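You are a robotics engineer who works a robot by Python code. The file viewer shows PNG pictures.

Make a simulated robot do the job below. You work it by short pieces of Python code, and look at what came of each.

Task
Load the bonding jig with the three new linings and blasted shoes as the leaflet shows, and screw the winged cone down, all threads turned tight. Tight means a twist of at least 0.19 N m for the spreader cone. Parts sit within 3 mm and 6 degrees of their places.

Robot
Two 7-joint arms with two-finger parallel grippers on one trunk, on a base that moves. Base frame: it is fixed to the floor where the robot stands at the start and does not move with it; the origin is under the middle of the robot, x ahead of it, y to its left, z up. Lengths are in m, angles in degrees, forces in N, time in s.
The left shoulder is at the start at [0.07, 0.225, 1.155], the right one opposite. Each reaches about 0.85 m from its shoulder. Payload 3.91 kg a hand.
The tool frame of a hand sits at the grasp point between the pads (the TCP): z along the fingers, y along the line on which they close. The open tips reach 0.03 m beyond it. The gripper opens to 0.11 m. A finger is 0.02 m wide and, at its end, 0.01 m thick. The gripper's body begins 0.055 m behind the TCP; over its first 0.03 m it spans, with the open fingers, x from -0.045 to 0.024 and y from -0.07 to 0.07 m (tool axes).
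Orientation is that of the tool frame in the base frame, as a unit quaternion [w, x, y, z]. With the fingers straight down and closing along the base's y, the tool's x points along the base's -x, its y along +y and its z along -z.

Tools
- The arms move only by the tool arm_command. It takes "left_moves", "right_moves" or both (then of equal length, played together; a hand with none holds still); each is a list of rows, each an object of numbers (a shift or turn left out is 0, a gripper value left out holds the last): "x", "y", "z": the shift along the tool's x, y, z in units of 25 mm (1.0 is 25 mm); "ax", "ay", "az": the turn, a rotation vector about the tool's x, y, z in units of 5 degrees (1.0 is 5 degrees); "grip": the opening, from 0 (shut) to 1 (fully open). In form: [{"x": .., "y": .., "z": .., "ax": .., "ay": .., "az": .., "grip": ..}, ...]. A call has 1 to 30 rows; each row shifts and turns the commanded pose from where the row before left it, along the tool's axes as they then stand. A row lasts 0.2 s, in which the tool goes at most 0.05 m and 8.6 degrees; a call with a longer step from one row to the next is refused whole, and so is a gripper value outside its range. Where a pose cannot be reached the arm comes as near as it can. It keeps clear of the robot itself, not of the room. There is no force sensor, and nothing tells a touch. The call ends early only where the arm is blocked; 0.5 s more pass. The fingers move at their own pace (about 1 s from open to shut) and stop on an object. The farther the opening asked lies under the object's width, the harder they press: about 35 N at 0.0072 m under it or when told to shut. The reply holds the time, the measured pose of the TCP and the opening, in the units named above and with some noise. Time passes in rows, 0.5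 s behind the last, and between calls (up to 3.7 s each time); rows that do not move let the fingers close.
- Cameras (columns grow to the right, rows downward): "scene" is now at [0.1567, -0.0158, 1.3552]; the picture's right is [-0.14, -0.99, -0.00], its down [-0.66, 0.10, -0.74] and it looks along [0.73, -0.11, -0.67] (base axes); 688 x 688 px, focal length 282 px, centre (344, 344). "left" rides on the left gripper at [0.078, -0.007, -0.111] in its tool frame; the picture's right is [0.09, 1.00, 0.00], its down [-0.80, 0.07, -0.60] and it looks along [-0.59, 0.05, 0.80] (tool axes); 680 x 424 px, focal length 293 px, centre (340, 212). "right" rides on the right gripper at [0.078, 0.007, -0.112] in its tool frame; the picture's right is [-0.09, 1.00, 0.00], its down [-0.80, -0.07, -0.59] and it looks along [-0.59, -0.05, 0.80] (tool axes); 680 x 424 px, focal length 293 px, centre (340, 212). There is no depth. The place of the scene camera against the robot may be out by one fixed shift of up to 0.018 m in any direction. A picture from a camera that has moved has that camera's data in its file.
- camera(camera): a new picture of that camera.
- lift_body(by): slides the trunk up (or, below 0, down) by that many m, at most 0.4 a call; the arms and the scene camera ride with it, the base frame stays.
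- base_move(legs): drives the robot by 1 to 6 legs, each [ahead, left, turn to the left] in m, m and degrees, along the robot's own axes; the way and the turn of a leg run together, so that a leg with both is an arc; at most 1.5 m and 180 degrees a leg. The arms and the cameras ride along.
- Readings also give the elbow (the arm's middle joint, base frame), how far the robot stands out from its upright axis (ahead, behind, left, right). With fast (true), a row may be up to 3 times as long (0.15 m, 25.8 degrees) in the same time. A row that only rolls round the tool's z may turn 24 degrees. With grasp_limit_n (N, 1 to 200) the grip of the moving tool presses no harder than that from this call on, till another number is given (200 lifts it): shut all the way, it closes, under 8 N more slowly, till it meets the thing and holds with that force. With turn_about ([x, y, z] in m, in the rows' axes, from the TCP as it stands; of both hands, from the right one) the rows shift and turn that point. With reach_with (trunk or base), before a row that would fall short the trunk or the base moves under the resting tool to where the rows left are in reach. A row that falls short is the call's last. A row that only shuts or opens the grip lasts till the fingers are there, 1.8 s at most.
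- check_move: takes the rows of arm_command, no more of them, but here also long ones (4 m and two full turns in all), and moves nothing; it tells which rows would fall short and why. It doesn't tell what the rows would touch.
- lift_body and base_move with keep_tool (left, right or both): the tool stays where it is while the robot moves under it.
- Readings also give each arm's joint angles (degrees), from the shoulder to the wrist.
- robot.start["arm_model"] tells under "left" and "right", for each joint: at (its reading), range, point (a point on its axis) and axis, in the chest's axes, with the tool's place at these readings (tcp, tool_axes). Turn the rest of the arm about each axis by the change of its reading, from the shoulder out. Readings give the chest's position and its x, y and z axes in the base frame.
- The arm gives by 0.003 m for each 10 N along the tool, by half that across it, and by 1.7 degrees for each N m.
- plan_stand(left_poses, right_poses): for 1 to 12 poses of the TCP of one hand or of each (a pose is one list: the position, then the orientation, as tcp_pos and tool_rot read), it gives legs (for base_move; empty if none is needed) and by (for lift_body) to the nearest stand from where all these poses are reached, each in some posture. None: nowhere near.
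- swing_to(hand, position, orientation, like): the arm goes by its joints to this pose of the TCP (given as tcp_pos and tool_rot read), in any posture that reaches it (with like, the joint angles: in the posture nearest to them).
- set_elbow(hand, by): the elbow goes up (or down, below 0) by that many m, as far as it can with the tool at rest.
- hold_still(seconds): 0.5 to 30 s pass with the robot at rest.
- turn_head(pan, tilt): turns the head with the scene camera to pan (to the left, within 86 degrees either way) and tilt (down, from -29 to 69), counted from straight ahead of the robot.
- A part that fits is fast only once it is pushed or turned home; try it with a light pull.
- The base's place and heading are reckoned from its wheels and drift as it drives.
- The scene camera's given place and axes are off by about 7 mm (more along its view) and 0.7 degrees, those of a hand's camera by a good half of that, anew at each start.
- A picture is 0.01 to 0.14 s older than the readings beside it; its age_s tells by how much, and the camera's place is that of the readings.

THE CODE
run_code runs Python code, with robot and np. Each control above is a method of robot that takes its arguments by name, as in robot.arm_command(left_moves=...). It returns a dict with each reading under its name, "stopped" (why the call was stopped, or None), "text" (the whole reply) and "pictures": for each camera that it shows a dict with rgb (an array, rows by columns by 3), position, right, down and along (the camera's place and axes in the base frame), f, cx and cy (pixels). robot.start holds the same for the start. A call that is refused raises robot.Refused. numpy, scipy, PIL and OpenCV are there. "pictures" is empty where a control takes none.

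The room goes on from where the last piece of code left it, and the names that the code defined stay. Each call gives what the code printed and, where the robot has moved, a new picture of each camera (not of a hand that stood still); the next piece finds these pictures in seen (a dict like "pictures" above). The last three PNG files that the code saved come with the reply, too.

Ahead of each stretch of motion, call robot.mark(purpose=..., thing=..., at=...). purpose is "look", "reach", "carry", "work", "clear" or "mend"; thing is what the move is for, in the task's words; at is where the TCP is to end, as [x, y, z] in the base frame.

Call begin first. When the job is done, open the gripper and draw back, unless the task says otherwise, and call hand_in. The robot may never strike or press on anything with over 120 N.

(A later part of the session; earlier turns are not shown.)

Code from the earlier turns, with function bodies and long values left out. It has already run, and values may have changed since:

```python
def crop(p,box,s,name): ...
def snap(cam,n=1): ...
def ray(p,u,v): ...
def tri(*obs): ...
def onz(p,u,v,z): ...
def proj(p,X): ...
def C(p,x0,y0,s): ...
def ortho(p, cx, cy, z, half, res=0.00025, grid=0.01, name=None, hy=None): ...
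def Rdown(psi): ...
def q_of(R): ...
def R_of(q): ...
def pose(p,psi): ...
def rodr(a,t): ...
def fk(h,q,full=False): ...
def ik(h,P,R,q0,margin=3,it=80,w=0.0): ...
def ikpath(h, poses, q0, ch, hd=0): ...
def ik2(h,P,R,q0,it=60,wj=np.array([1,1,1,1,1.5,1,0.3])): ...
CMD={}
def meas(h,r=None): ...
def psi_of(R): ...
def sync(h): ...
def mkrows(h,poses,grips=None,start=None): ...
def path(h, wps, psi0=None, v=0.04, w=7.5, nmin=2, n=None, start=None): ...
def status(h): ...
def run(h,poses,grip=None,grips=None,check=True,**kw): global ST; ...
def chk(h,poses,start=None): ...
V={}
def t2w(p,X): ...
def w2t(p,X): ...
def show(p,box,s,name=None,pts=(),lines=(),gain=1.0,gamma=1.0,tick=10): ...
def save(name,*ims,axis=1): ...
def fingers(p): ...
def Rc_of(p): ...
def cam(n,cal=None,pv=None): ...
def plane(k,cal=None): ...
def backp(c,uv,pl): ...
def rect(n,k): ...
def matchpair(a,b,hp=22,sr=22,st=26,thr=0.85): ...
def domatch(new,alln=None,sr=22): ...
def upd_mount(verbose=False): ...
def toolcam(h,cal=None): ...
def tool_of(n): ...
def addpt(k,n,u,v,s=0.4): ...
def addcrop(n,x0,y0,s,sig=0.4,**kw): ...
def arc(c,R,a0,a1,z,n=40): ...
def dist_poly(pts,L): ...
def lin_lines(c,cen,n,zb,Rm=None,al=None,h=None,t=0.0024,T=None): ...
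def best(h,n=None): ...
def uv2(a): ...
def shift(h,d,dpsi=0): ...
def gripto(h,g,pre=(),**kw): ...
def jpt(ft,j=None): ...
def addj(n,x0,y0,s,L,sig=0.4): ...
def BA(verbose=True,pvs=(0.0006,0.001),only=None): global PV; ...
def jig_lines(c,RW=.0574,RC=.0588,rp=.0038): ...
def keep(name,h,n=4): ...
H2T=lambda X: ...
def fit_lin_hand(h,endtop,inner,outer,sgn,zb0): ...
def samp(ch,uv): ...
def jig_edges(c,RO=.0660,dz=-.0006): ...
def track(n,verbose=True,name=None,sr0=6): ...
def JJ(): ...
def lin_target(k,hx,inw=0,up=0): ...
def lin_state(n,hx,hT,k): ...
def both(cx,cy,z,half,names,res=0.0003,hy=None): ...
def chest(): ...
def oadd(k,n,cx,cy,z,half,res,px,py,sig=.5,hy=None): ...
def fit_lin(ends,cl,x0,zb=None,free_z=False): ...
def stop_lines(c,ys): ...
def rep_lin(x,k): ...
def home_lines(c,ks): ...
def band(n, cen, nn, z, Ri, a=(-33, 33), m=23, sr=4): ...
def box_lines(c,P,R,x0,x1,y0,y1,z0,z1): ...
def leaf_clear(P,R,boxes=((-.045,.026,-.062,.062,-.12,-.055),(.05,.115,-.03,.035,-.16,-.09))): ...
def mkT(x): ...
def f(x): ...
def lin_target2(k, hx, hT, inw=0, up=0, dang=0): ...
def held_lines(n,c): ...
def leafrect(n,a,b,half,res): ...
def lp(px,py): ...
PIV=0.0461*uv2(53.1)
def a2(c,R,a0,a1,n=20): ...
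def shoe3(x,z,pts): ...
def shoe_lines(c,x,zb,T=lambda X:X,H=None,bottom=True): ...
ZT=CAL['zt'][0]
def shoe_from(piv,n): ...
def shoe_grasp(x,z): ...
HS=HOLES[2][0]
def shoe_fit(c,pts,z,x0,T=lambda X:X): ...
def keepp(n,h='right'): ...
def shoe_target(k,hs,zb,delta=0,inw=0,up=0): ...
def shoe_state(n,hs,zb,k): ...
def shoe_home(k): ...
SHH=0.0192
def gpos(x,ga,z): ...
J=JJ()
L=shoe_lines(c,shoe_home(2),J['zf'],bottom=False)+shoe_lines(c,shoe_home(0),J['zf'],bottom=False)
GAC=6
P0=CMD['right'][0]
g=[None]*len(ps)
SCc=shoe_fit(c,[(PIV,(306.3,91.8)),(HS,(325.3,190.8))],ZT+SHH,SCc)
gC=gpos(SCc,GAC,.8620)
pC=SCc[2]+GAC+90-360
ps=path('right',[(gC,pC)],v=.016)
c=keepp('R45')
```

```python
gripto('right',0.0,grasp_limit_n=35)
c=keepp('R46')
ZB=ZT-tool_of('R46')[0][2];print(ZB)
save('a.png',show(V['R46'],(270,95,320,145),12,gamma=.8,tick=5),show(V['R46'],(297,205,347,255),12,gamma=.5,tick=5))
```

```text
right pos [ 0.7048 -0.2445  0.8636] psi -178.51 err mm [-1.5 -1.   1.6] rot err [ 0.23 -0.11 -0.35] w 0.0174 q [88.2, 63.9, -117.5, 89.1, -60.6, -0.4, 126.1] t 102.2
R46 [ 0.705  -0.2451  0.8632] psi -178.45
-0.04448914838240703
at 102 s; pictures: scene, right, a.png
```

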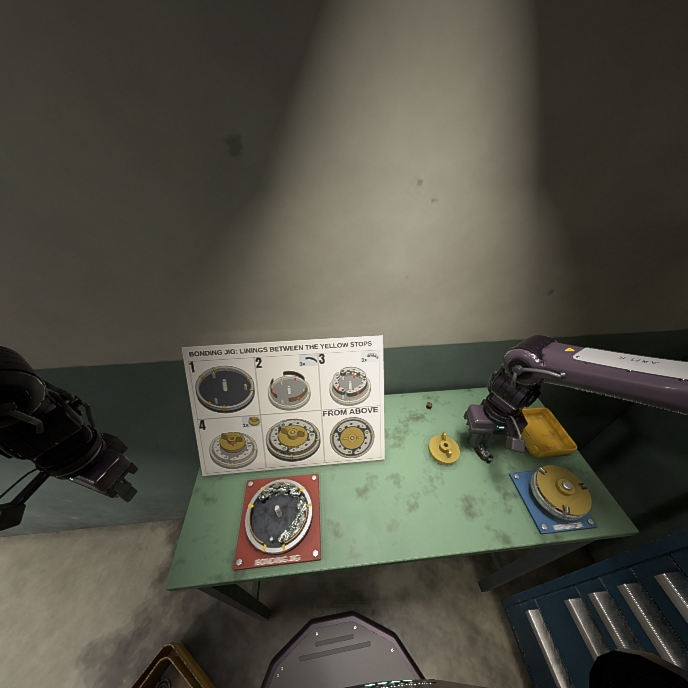

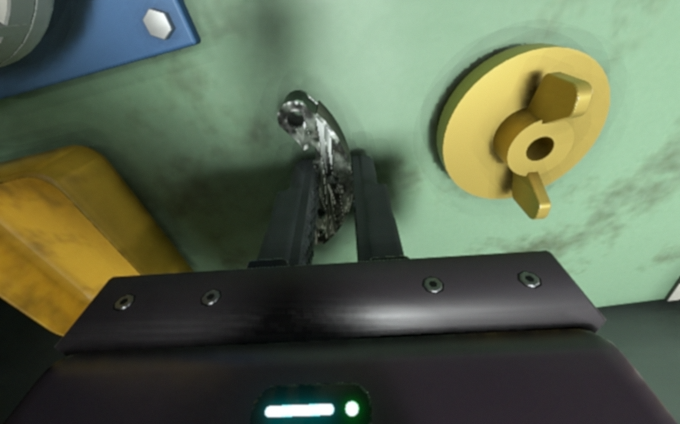

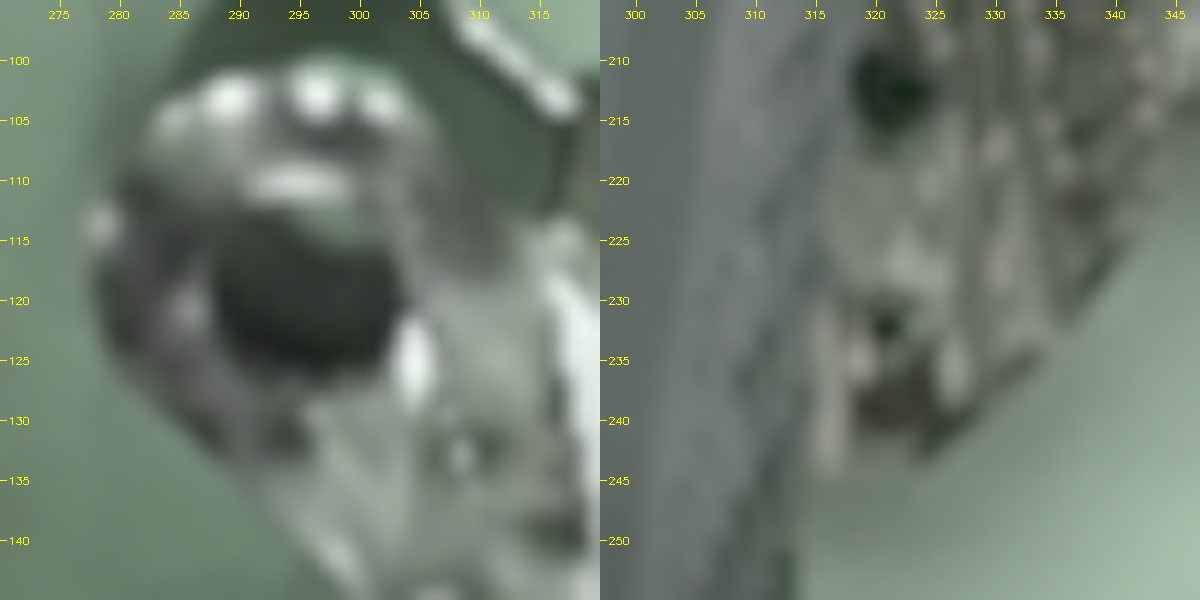

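```python
ZB=-0.0440
hs=shoe_fit(toolcam('right'),[(PIV,(295.6,119.2)),(HS,(321.2,231.4))],ZB+SHH,[0,.0458,-96],T=H2T)
T,pT=shoe_target(1,hs,ZB,delta=2,inw=.0005,up=.028);pT-=360
print(T,pT)
CMD['right']=tool_of('R46')
P0=CMD['right'][0]
robot.mark(purpose='carry',thing='third blasted shoe',at=shoe_target(1,hs,ZB,up=.0048)[0].tolist())
ps=path('right',[(P0+[0,0,.03],-178.4),(P0+[-.03,.02,.072],-175),(np.array([.58,-.02,.945]),-160),(T+[.006,-.03,.026],pT-2),(T,pT)],v=.04,w=7.8)
print(len(ps),min(min(leaf_clear(*p)) for p in ps))
print(np.array([p[0] for p in ps]).round(3))
chk('right',ps)
```

```text
shoe [ -0.0011   0.046  -96.0198] [ 0.   0.2 -0.  -0.4]
[0.4894 0.2386 0.9101] -141.58480659762398
16 104.2
[[ 0.705 -0.245  0.886]
 [ 0.691 -0.237  0.923]
 [ 0.667 -0.217  0.937]
 [ 0.649 -0.188  0.94 ]
 [ 0.632 -0.153  0.942]
 [ 0.616 -0.113  0.944]
 [ 0.6   -0.071  0.945]
 [ 0.584 -0.031  0.945]
 [ 0.569  0.006  0.945]
 [ 0.553  0.045  0.945]
 [ 0.538  0.083  0.944]
 [ 0.523  0.122  0.942]
 [ 0.51   0.159  0.94 ]
 [ 0.499  0.194  0.938]
 [ 0.492  0.226  0.925]
 [ 0.489  0.239  0.91 ]]
16 rows: every row is in reach
at 102 s; pictures: scene
```

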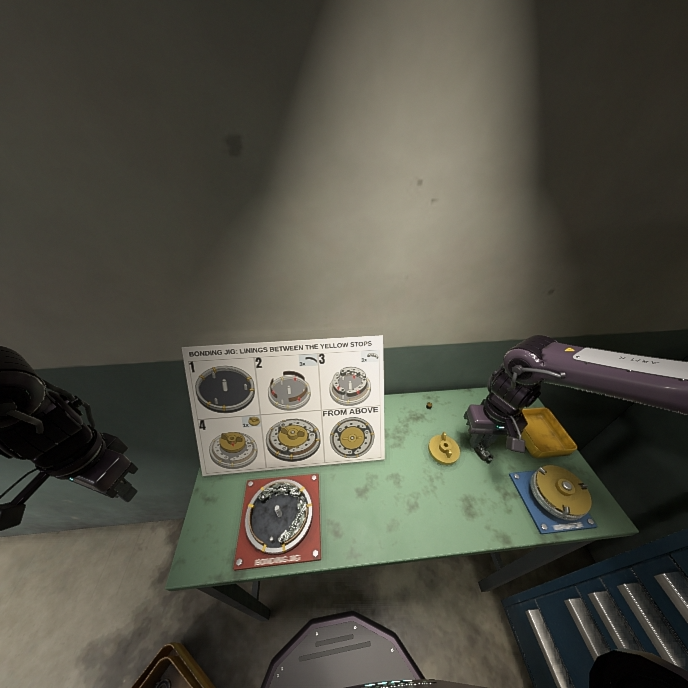

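```python
run('right',ps)
keep('R47','right');track('R47');shoe_state('R47',hs,ZB,1)
c=cam('R47');J=JJ()
save('a.png',show(V['R47'],(140,10,400,260),4,lines=shoe_lines(toolcam('right'),hs,ZB,T=H2T,bottom=False)+home_lines(c,[1])+shoe_lines(c,shoe_home(2),J['zf'],bottom=False),gamma=.7))
```

```text
right pos [0.4888 0.2407 0.9092] psi -141.46 err mm [-0.6  2.1 -0.9] rot err [0.22 0.08 0.12] w 0.0174 q [86.6, -10.6, -108.7, 85.8, -71.4, -2.3, 160.4] t 106.6
R47 edges 53 23 rms 0.55 ring bias 0.10 pv [-1.1  0.9  0.2  0.2 -0.1 -0.7] tool [0.489  0.2409 0.9088] psi -141.46
hole-pin mm: radial 0.06 tang -2.29 outer r [55.4 55.3 54.9] bottom over floor [26.7 26.8 26.7 26.7] yaw -1.9
at 107 s; pictures: scene, right, a.png
```

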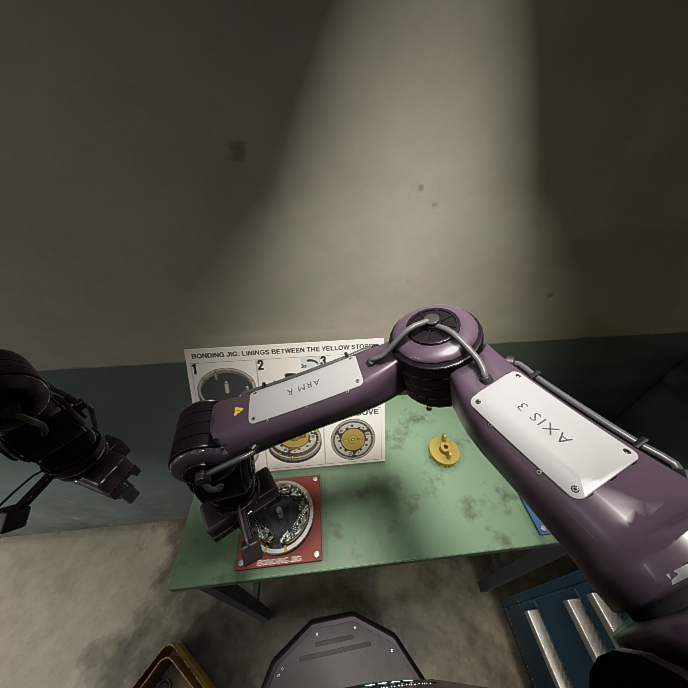

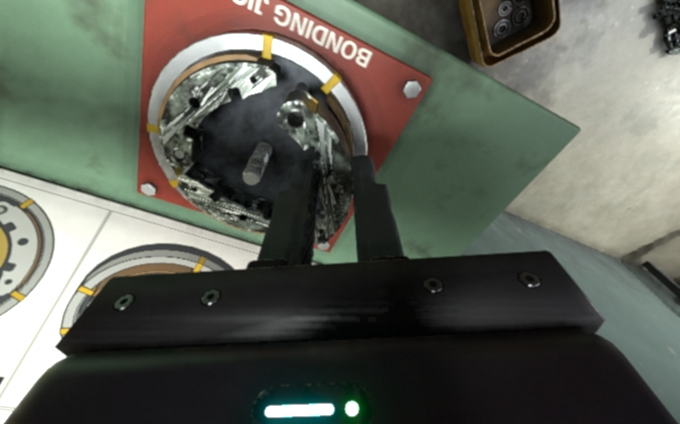

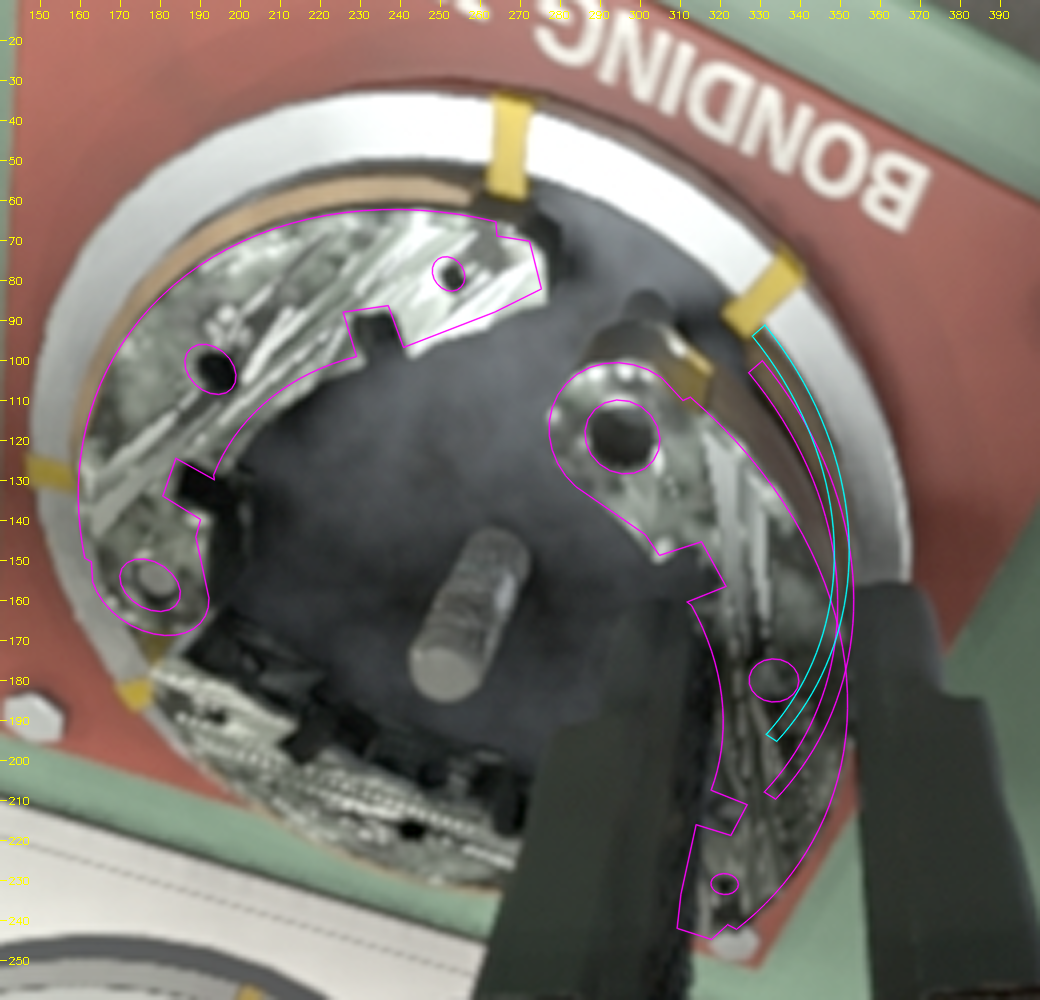

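```python
CMD['right']=tool_of('R47')
T,pT=shoe_target(1,hs,ZB,delta=2,inw=.0003,up=.0188);pT-=360
print((T-CMD['right'][0])*1000)
run('right',[(T+[0,0,.005],Rdown(pT)),(T+[0,0,.0015],Rdown(pT)),(T,Rdown(pT))])
keep('R48','right');track('R48');shoe_state('R48',hs,ZB,1)
c=cam('R48')
pin=jpt(('pin',1,1))
def pinl(c,pin):
    A=a2(pin[:2],.0038,0,360);return [(proj(c,np.c_[A,np.full(len(A),pin[2])]),(0,255,0))]
save('a.png',show(V['R48'],(240,50,380,250),5,lines=shoe_lines(toolcam('right'),hs,ZB,T=H2T,bottom=False)+pinl(c,pin),gamma=.7),show(V['R48'],(240,50,380,250),5,gamma=.7))
```

```text
[ 0.2183 -2.2753 -7.9311]
right pos [0.4902 0.2383 0.9002] psi -141.46 err mm [ 1.  -0.4 -0.7] rot err [-0.36 -0.37  0.12] w 0.0174 q [85.8, -10.9, -109.7, 85.2, -71.1, -3.0, 160.2] t 107.5
R48 edges 55 26 rms 0.62 ring bias 0.21 pv [-0.2  0.1 -1.3  0.2 -0.  -2. ] tool [0.4899 0.2377 0.9001] psi -141.53
hole-pin mm: radial -1.30 tang 1.20 outer r [51.9 51.6 52.7] bottom over floor [18.1 18.  18.  18.1] yaw -1.9
at 108 s; pictures: scene, right, a.png
```

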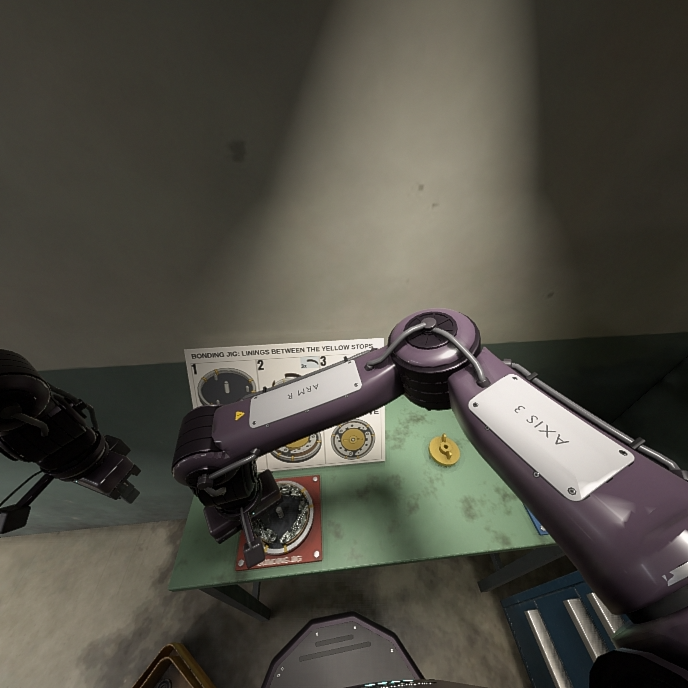

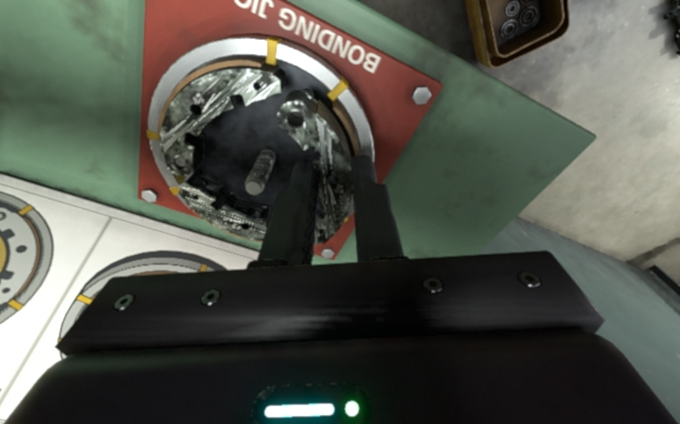

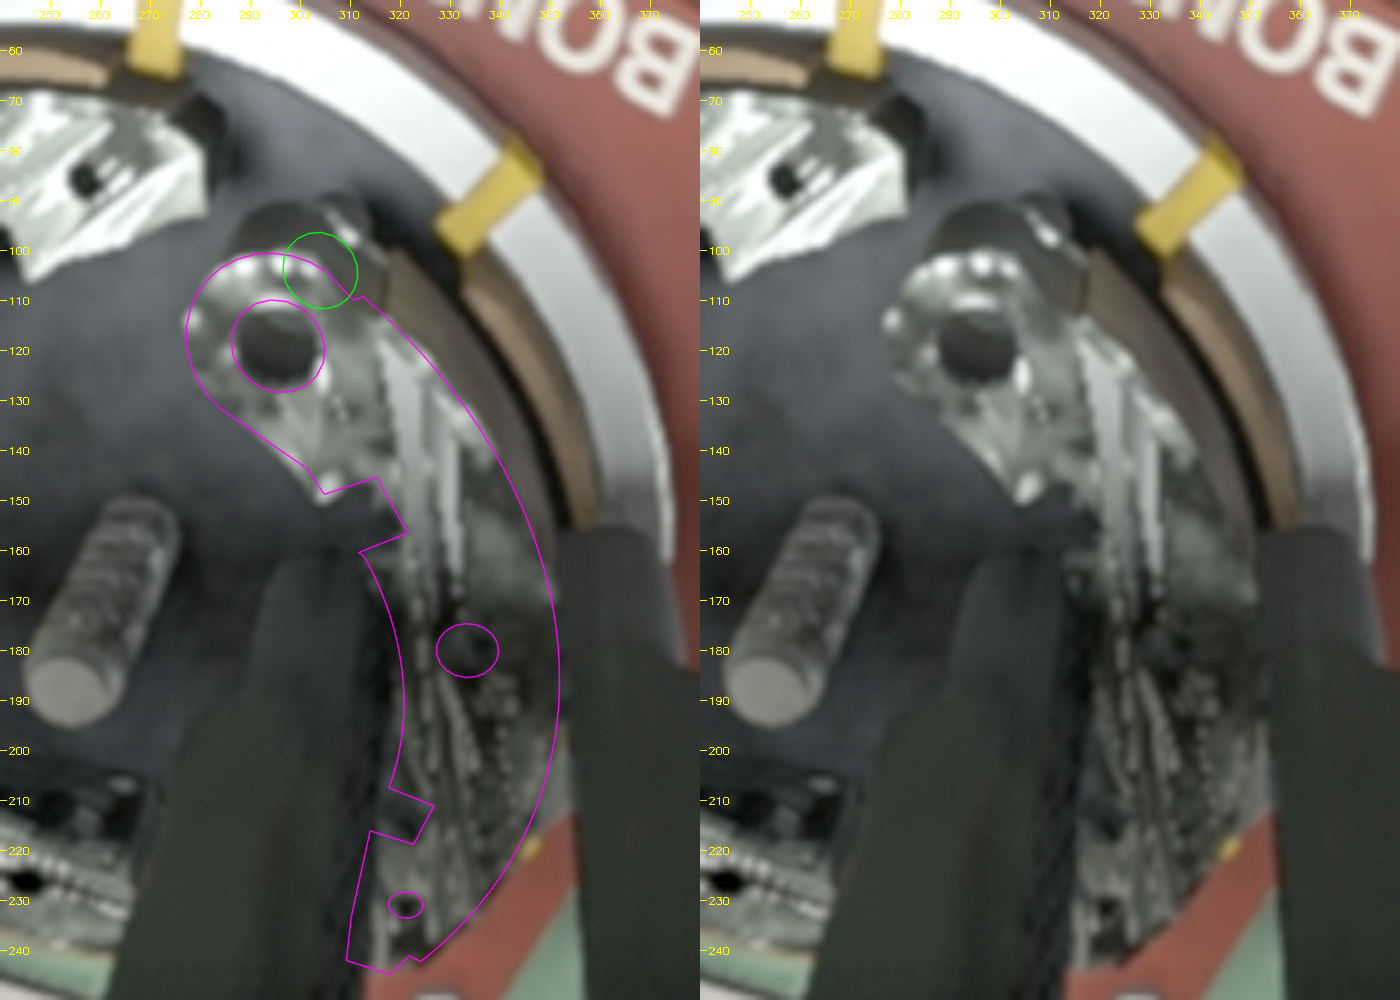

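```python
keep('L23','left');track('L23');cl=cam('L23')
P,R=tool_of('R48');Tw=lambda X:H2T(X)@R.T+P
save('a.png',show(V['L23'],(0,70,170,240),6,lines=shoe_lines(cl,hs,ZB,T=Tw)+pinl(cl,pin),gamma=.7))
c=cam('R48');J=JJ()
save('b.png',show(V['R48'],(140,20,400,250),4,lines=jig_lines(c),gamma=.9))
print(J)
```

```text
L23 edges 42 16 rms 0.22 ring bias -0.03 pv [-0.1  0.3 -0.6 -0.1 -0.   0.2] tool [0.4991 0.4606 0.9757] psi 166.76
{'x': np.float64(0.5185561077198757), 'y': np.float64(0.20499346050713232), 'phi': np.float64(0.0767145127792478), 'beta': np.float64(0.7471310050136436), 'ws': np.float64(0.004782256739365287), 'ri': np.float64(0.05584155269066264), 'ro': np.float64(0.06634270116902033), 'zs': np.float64(0.8470606333779868), 'zf': np.float64(0.8380795752131044), 'rp': np.float64(0.046137628239201464), 'dp': np.float64(0.9271369242640275), 'zp': np.float64(0.853932807614846), 'zst': np.float64(0.8743582073536664)}
at 108 s; pictures: a.png, b.png
```

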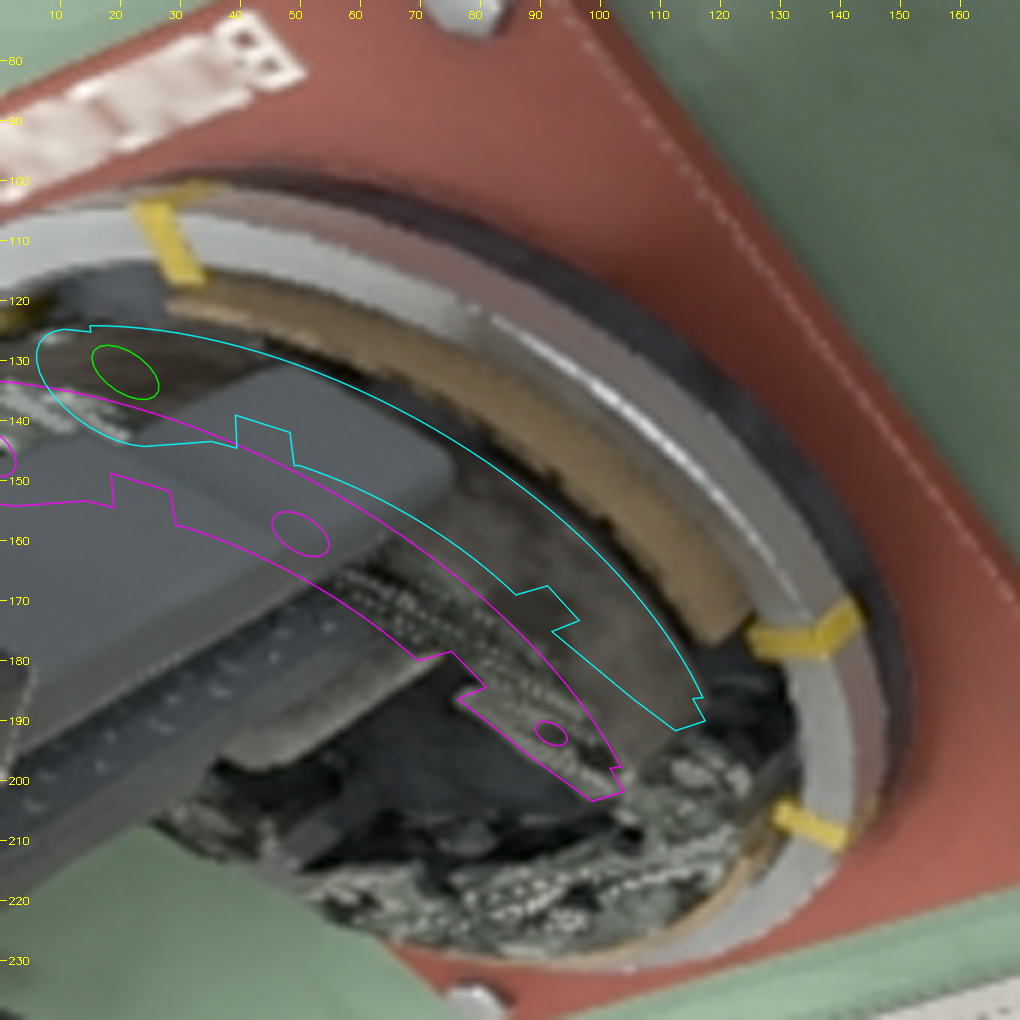

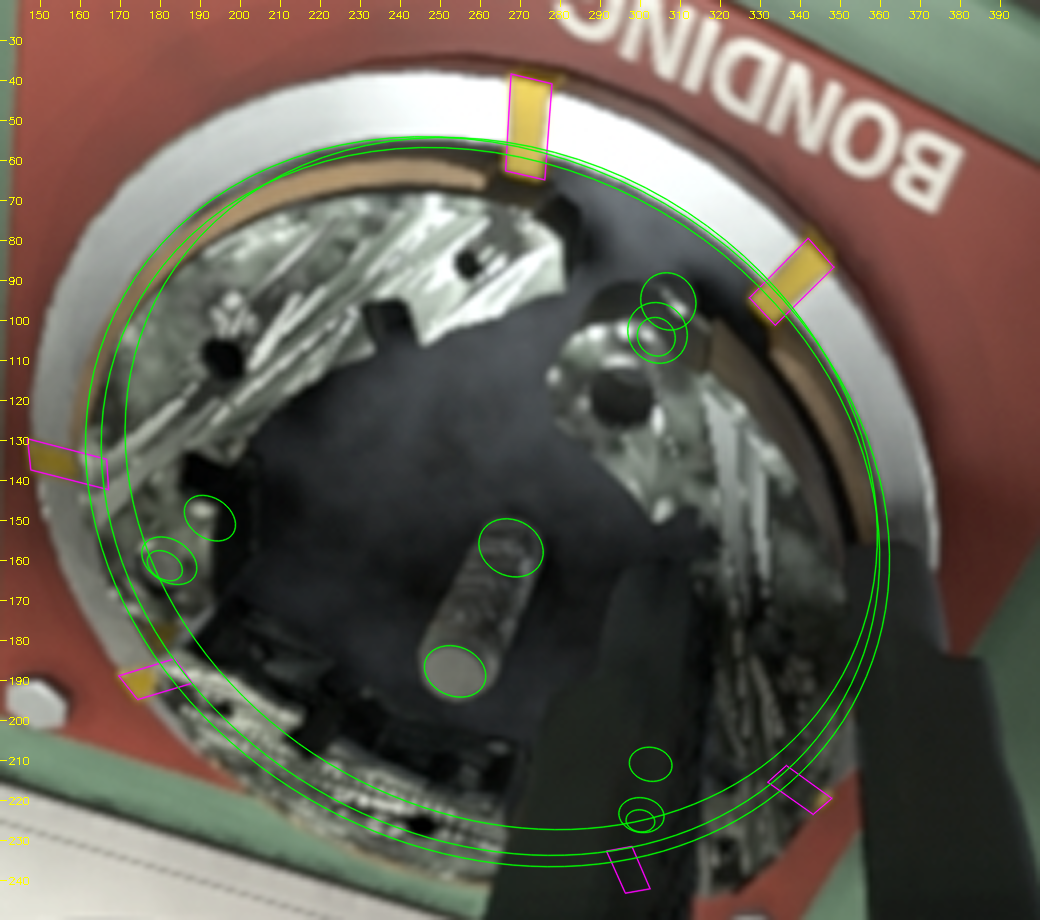

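```python
CMD['right']=tool_of('R48')
T,pT=shoe_target(1,hs,ZB,delta=2,inw=.0002,up=.0170);pT-=360
print((T-CMD['right'][0])*1000)
run('right',[(T,Rdown(pT))])
keep('R49','right');track('R49');shoe_state('R49',hs,ZB,1)
c=cam('R49')
save('a.png',show(V['R49'],(240,50,380,250),5,lines=shoe_lines(toolcam('right'),hs,ZB,T=H2T,bottom=False)+pinl(c,pin),gamma=.7),show(V['R49'],(240,50,380,250),5,gamma=.7))
```

```text
[-0.7415  0.9695 -1.0121]
right pos [0.4892 0.2379 0.9007] psi -141.46 err mm [ 0.  -0.8  1.6] rot err [0.03 0.25 0.12] w 0.0174 q [85.6, -10.5, -109.5, 85.2, -70.7, -2.8, 159.7] t 108.1
R49 edges 53 24 rms 0.58 ring bias 0.09 pv [-1.   0.6 -0.   0.4 -0.  -0.8] tool [0.4897 0.2387 0.9001] psi -141.43
hole-pin mm: radial -0.63 tang -0.03 outer r [53.2 53.1 53.6] bottom over floor [17.9 18.1 18.1 18.1] yaw -1.8
at 108 s; pictures: scene, a.png
```

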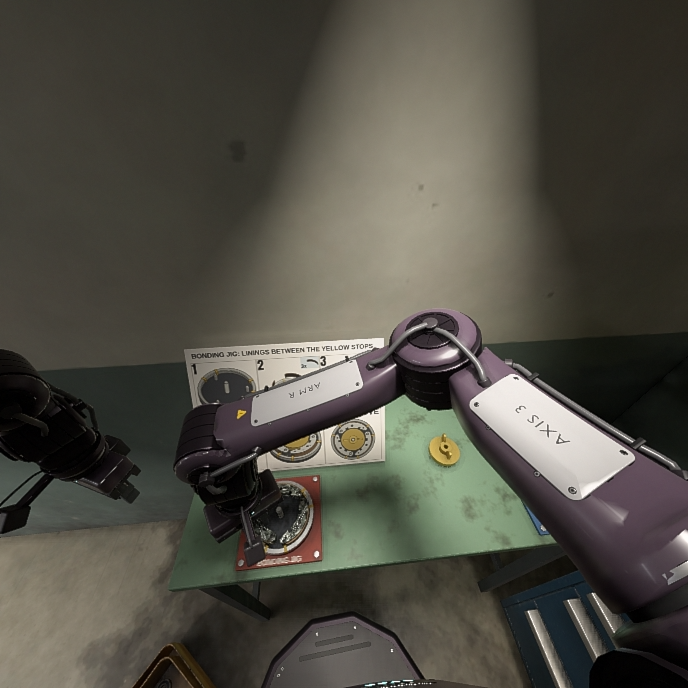

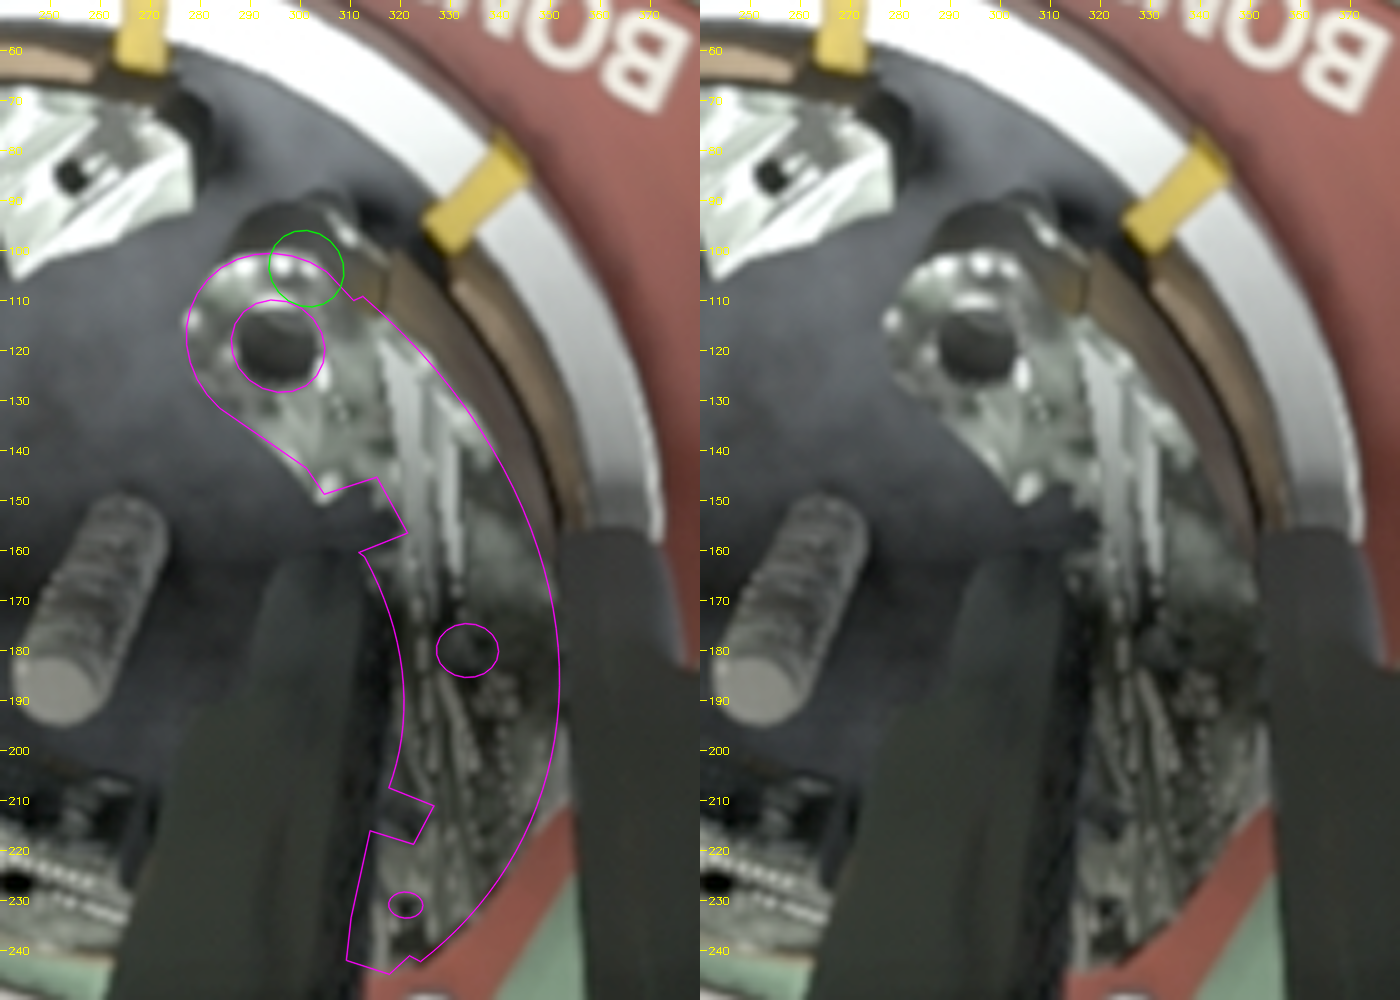

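```python
CMD['right']=tool_of('R49')
T,pT=shoe_target(1,hs,ZB,delta=2,inw=0,up=.0170);pT-=360
T[:2]=CMD['right'][0][:2]+[-.0006,0]
ps=[(T,Rdown(pT)),(T+[0,0,-.0025],Rdown(pT)),(T+[0,0,-.0055],Rdown(pT))]
run('right',ps)
keep('R50','right');track('R50');shoe_state('R50',hs,ZB,1)
c=cam('R50')
save('a.png',show(V['R50'],(240,50,380,250),5,lines=shoe_lines(toolcam('right'),hs,ZB,T=H2T,bottom=False)+pinl(c,pin),gamma=.7),show(V['R50'],(240,50,380,250),5,gamma=.7))
```

```text
right pos [0.4888 0.2378 0.8942] psi -141.93 err mm [-0.3 -0.9  0.6] rot err [ 0.11 -0.32 -0.35] w 0.0174 q [84.9, -10.9, -110.2, 85.0, -70.4, -4.0, 160.4] t 109.2
R50 edges 56 24 rms 0.60 ring bias 0.02 pv [-0.2  0.5  0.7  0.   0.1 -0.5] tool [0.4883 0.2384 0.8935] psi -141.97
hole-pin mm: radial 0.58 tang 0.21 outer r [52.4 53.2 54.6] bottom over floor [11.7 11.4 11.2 11.2] yaw -2.4
at 109 s; pictures: scene, right, a.png
```

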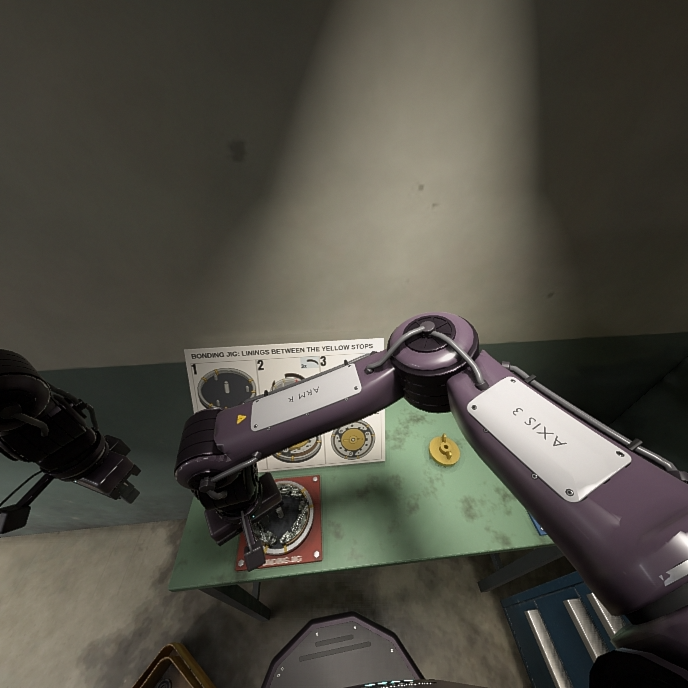

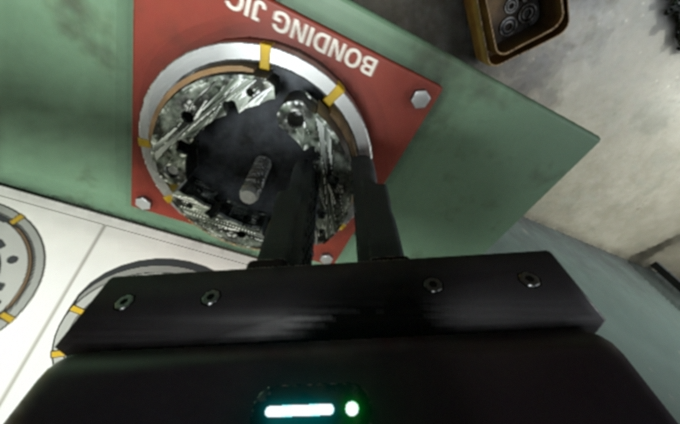

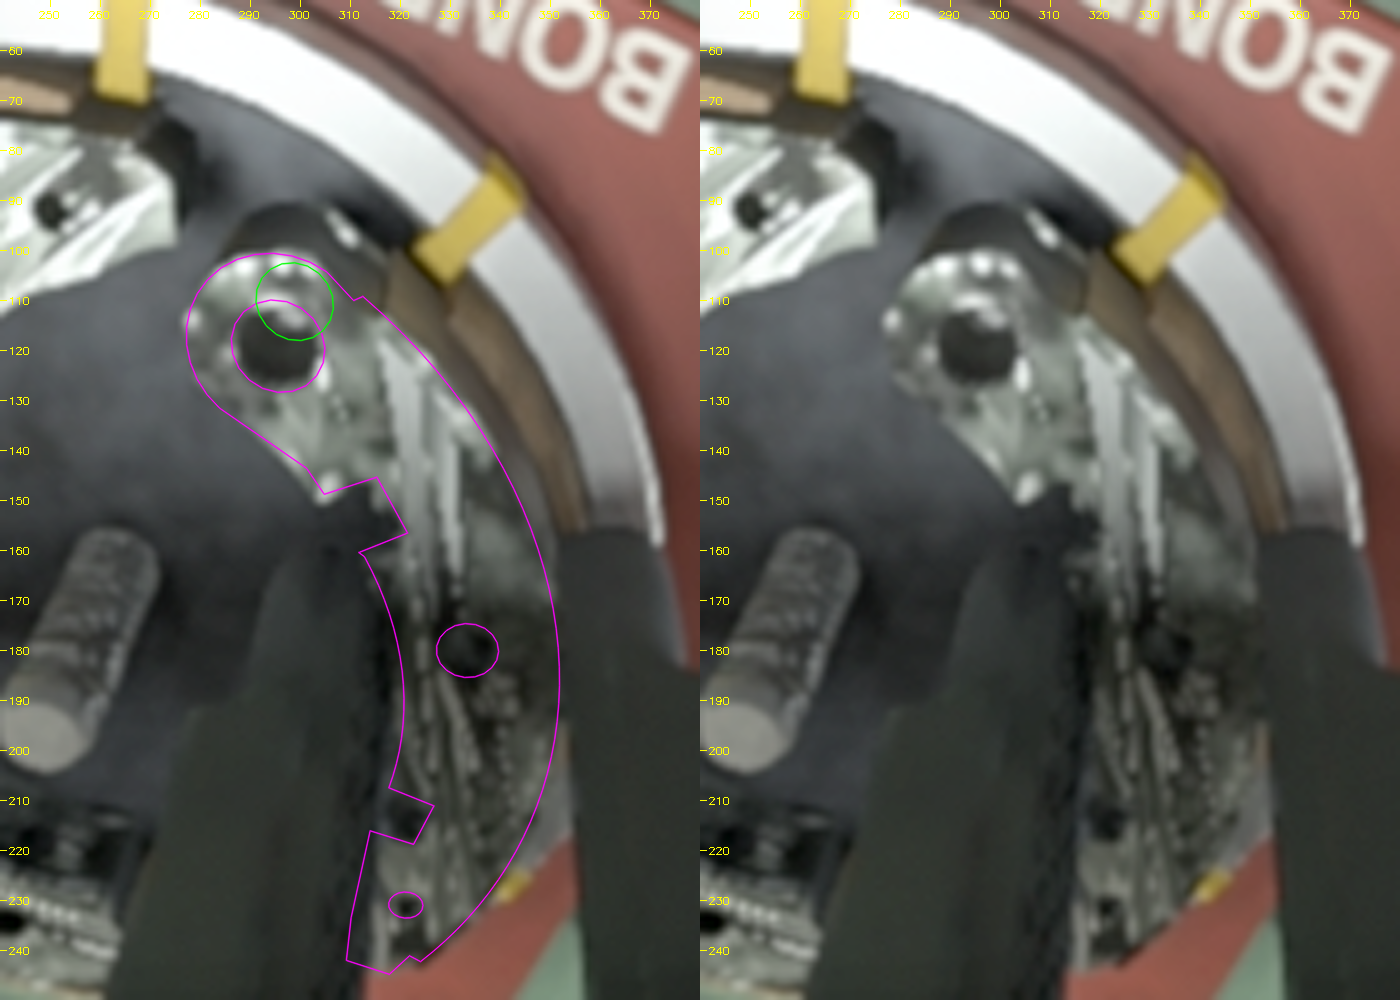

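```python
CMD['right']=tool_of('R50')
T,pT=shoe_target(1,hs,ZB,delta=.8,inw=0,up=.0044);pT-=360
print((T-CMD['right'][0])*1000,pT)
run('right',path('right',[(T,pT)],n=3))
keep('R51','right');track('R51');shoe_state('R51',hs,ZB,1)
c=cam('R51')
save('a.png',show(V['R51'],(240,50,380,250),5,lines=shoe_lines(toolcam('right'),hs,ZB,T=H2T,bottom=False)+pinl(c,pin),gamma=.7),show(V['R51'],(240,50,380,250),5,gamma=.7))
```

```text
[ 0.0247  0.7042 -7.008 ] -140.38480659762396
right pos [0.4878 0.2393 0.887 ] psi -140.23 err mm [-0.5  0.2  0.5] rot err [-0.08  0.22  0.16] w 0.0174 q [84.3, -11.4, -111.0, 83.7, -69.7, -3.5, 158.1] t 109.9
R51 edges 57 24 rms 0.44 ring bias -0.04 pv [ 0.4  1.1  0.9  1.4 -0.1 -1.3] tool [0.4877 0.2391 0.8866] psi -140.27
hole-pin mm: radial 0.62 tang 0.19 outer r [53.8 54.4 55. ] bottom over floor [4.4 4.5 4.6 4.7] yaw -0.7
at 110 s; pictures: scene, right, a.png
```

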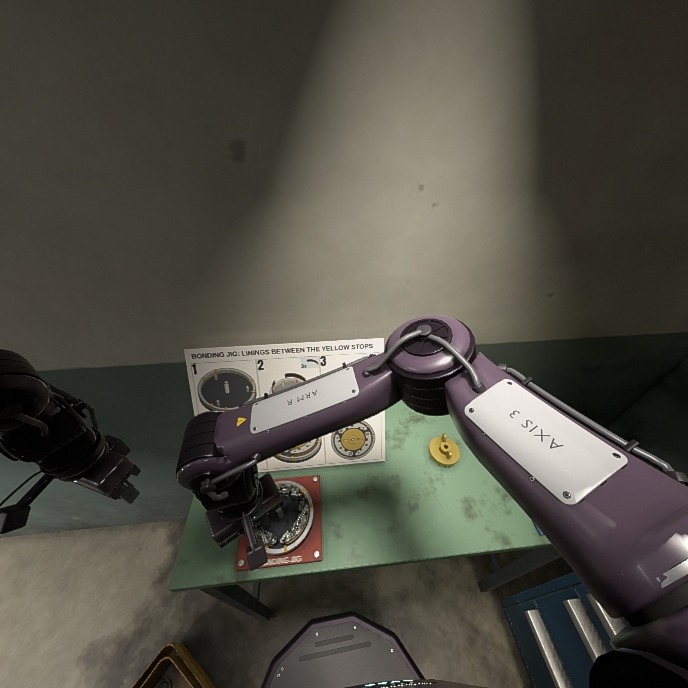

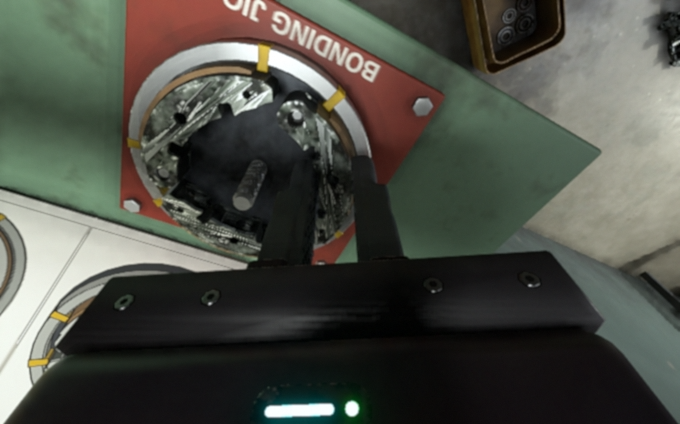

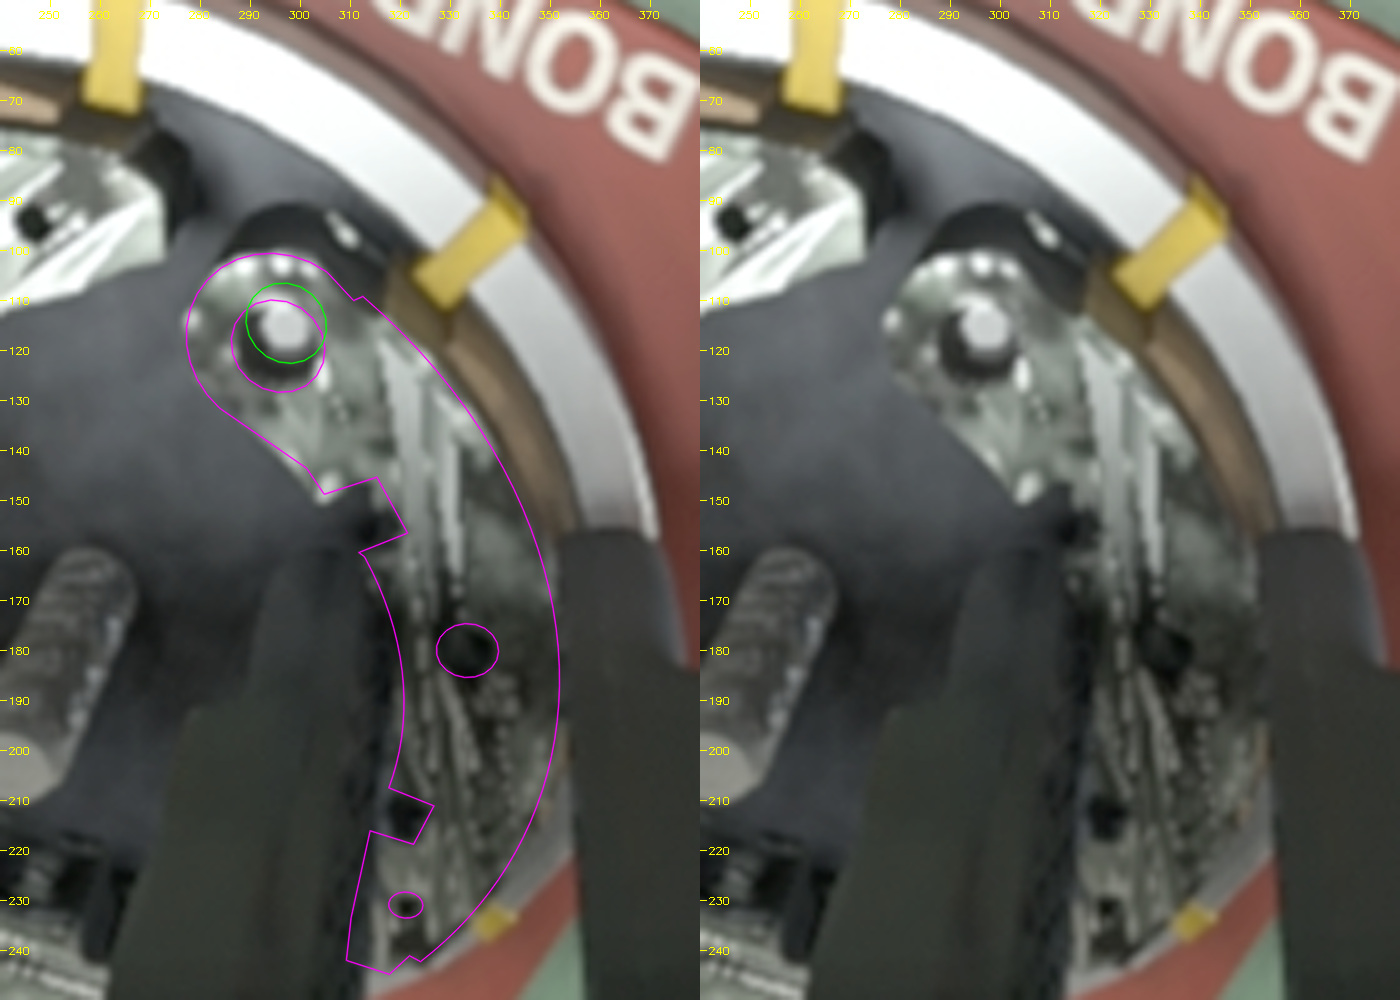

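```python
robot.mark(purpose='clear',thing='third blasted shoe',at=CMD['right'][0].tolist())
gripto('right',0.24,grasp_limit_n=3)
keep('R52','right');track('R52');CMD['right']=tool_of('R52')
def all_shoes(c): return sum([shoe_lines(c,shoe_home(k),JJ()['zf'],bottom=False) for k in range(3)],[])
save('a.png',show(V['R52'],(115,30,385,265),4,lines=all_shoes(cam('R52')),gamma=.7))
keep('L24','left');track('L24')
save('b.png',show(V['L24'],(0,95,160,255),6,lines=all_shoes(cam('L24')),gamma=.7))
```

```text
right pos [0.4876 0.2394 0.8861] psi -140.12 err mm [-0.7  0.3 -0.4] rot err [-0.22  0.28  0.26] w 0.0265 q [84.2, -11.5, -111.1, 83.2, -69.6, -3.2, 157.7] t 110.7
R52 edges 60 26 rms 0.46 ring bias 0.07 pv [-0.5  0.2  0.   0.6 -0.1 -0.6] tool [0.4887 0.2395 0.8856] psi -140.28
L24 edges 41 16 rms 0.23 ring bias -0.05 pv [ 0.   0.2 -0.8  0.  -0.1  0.1] tool [0.4993 0.4606 0.9755] psi 166.76
at 111 s; pictures: scene, right, a.png, b.png
```

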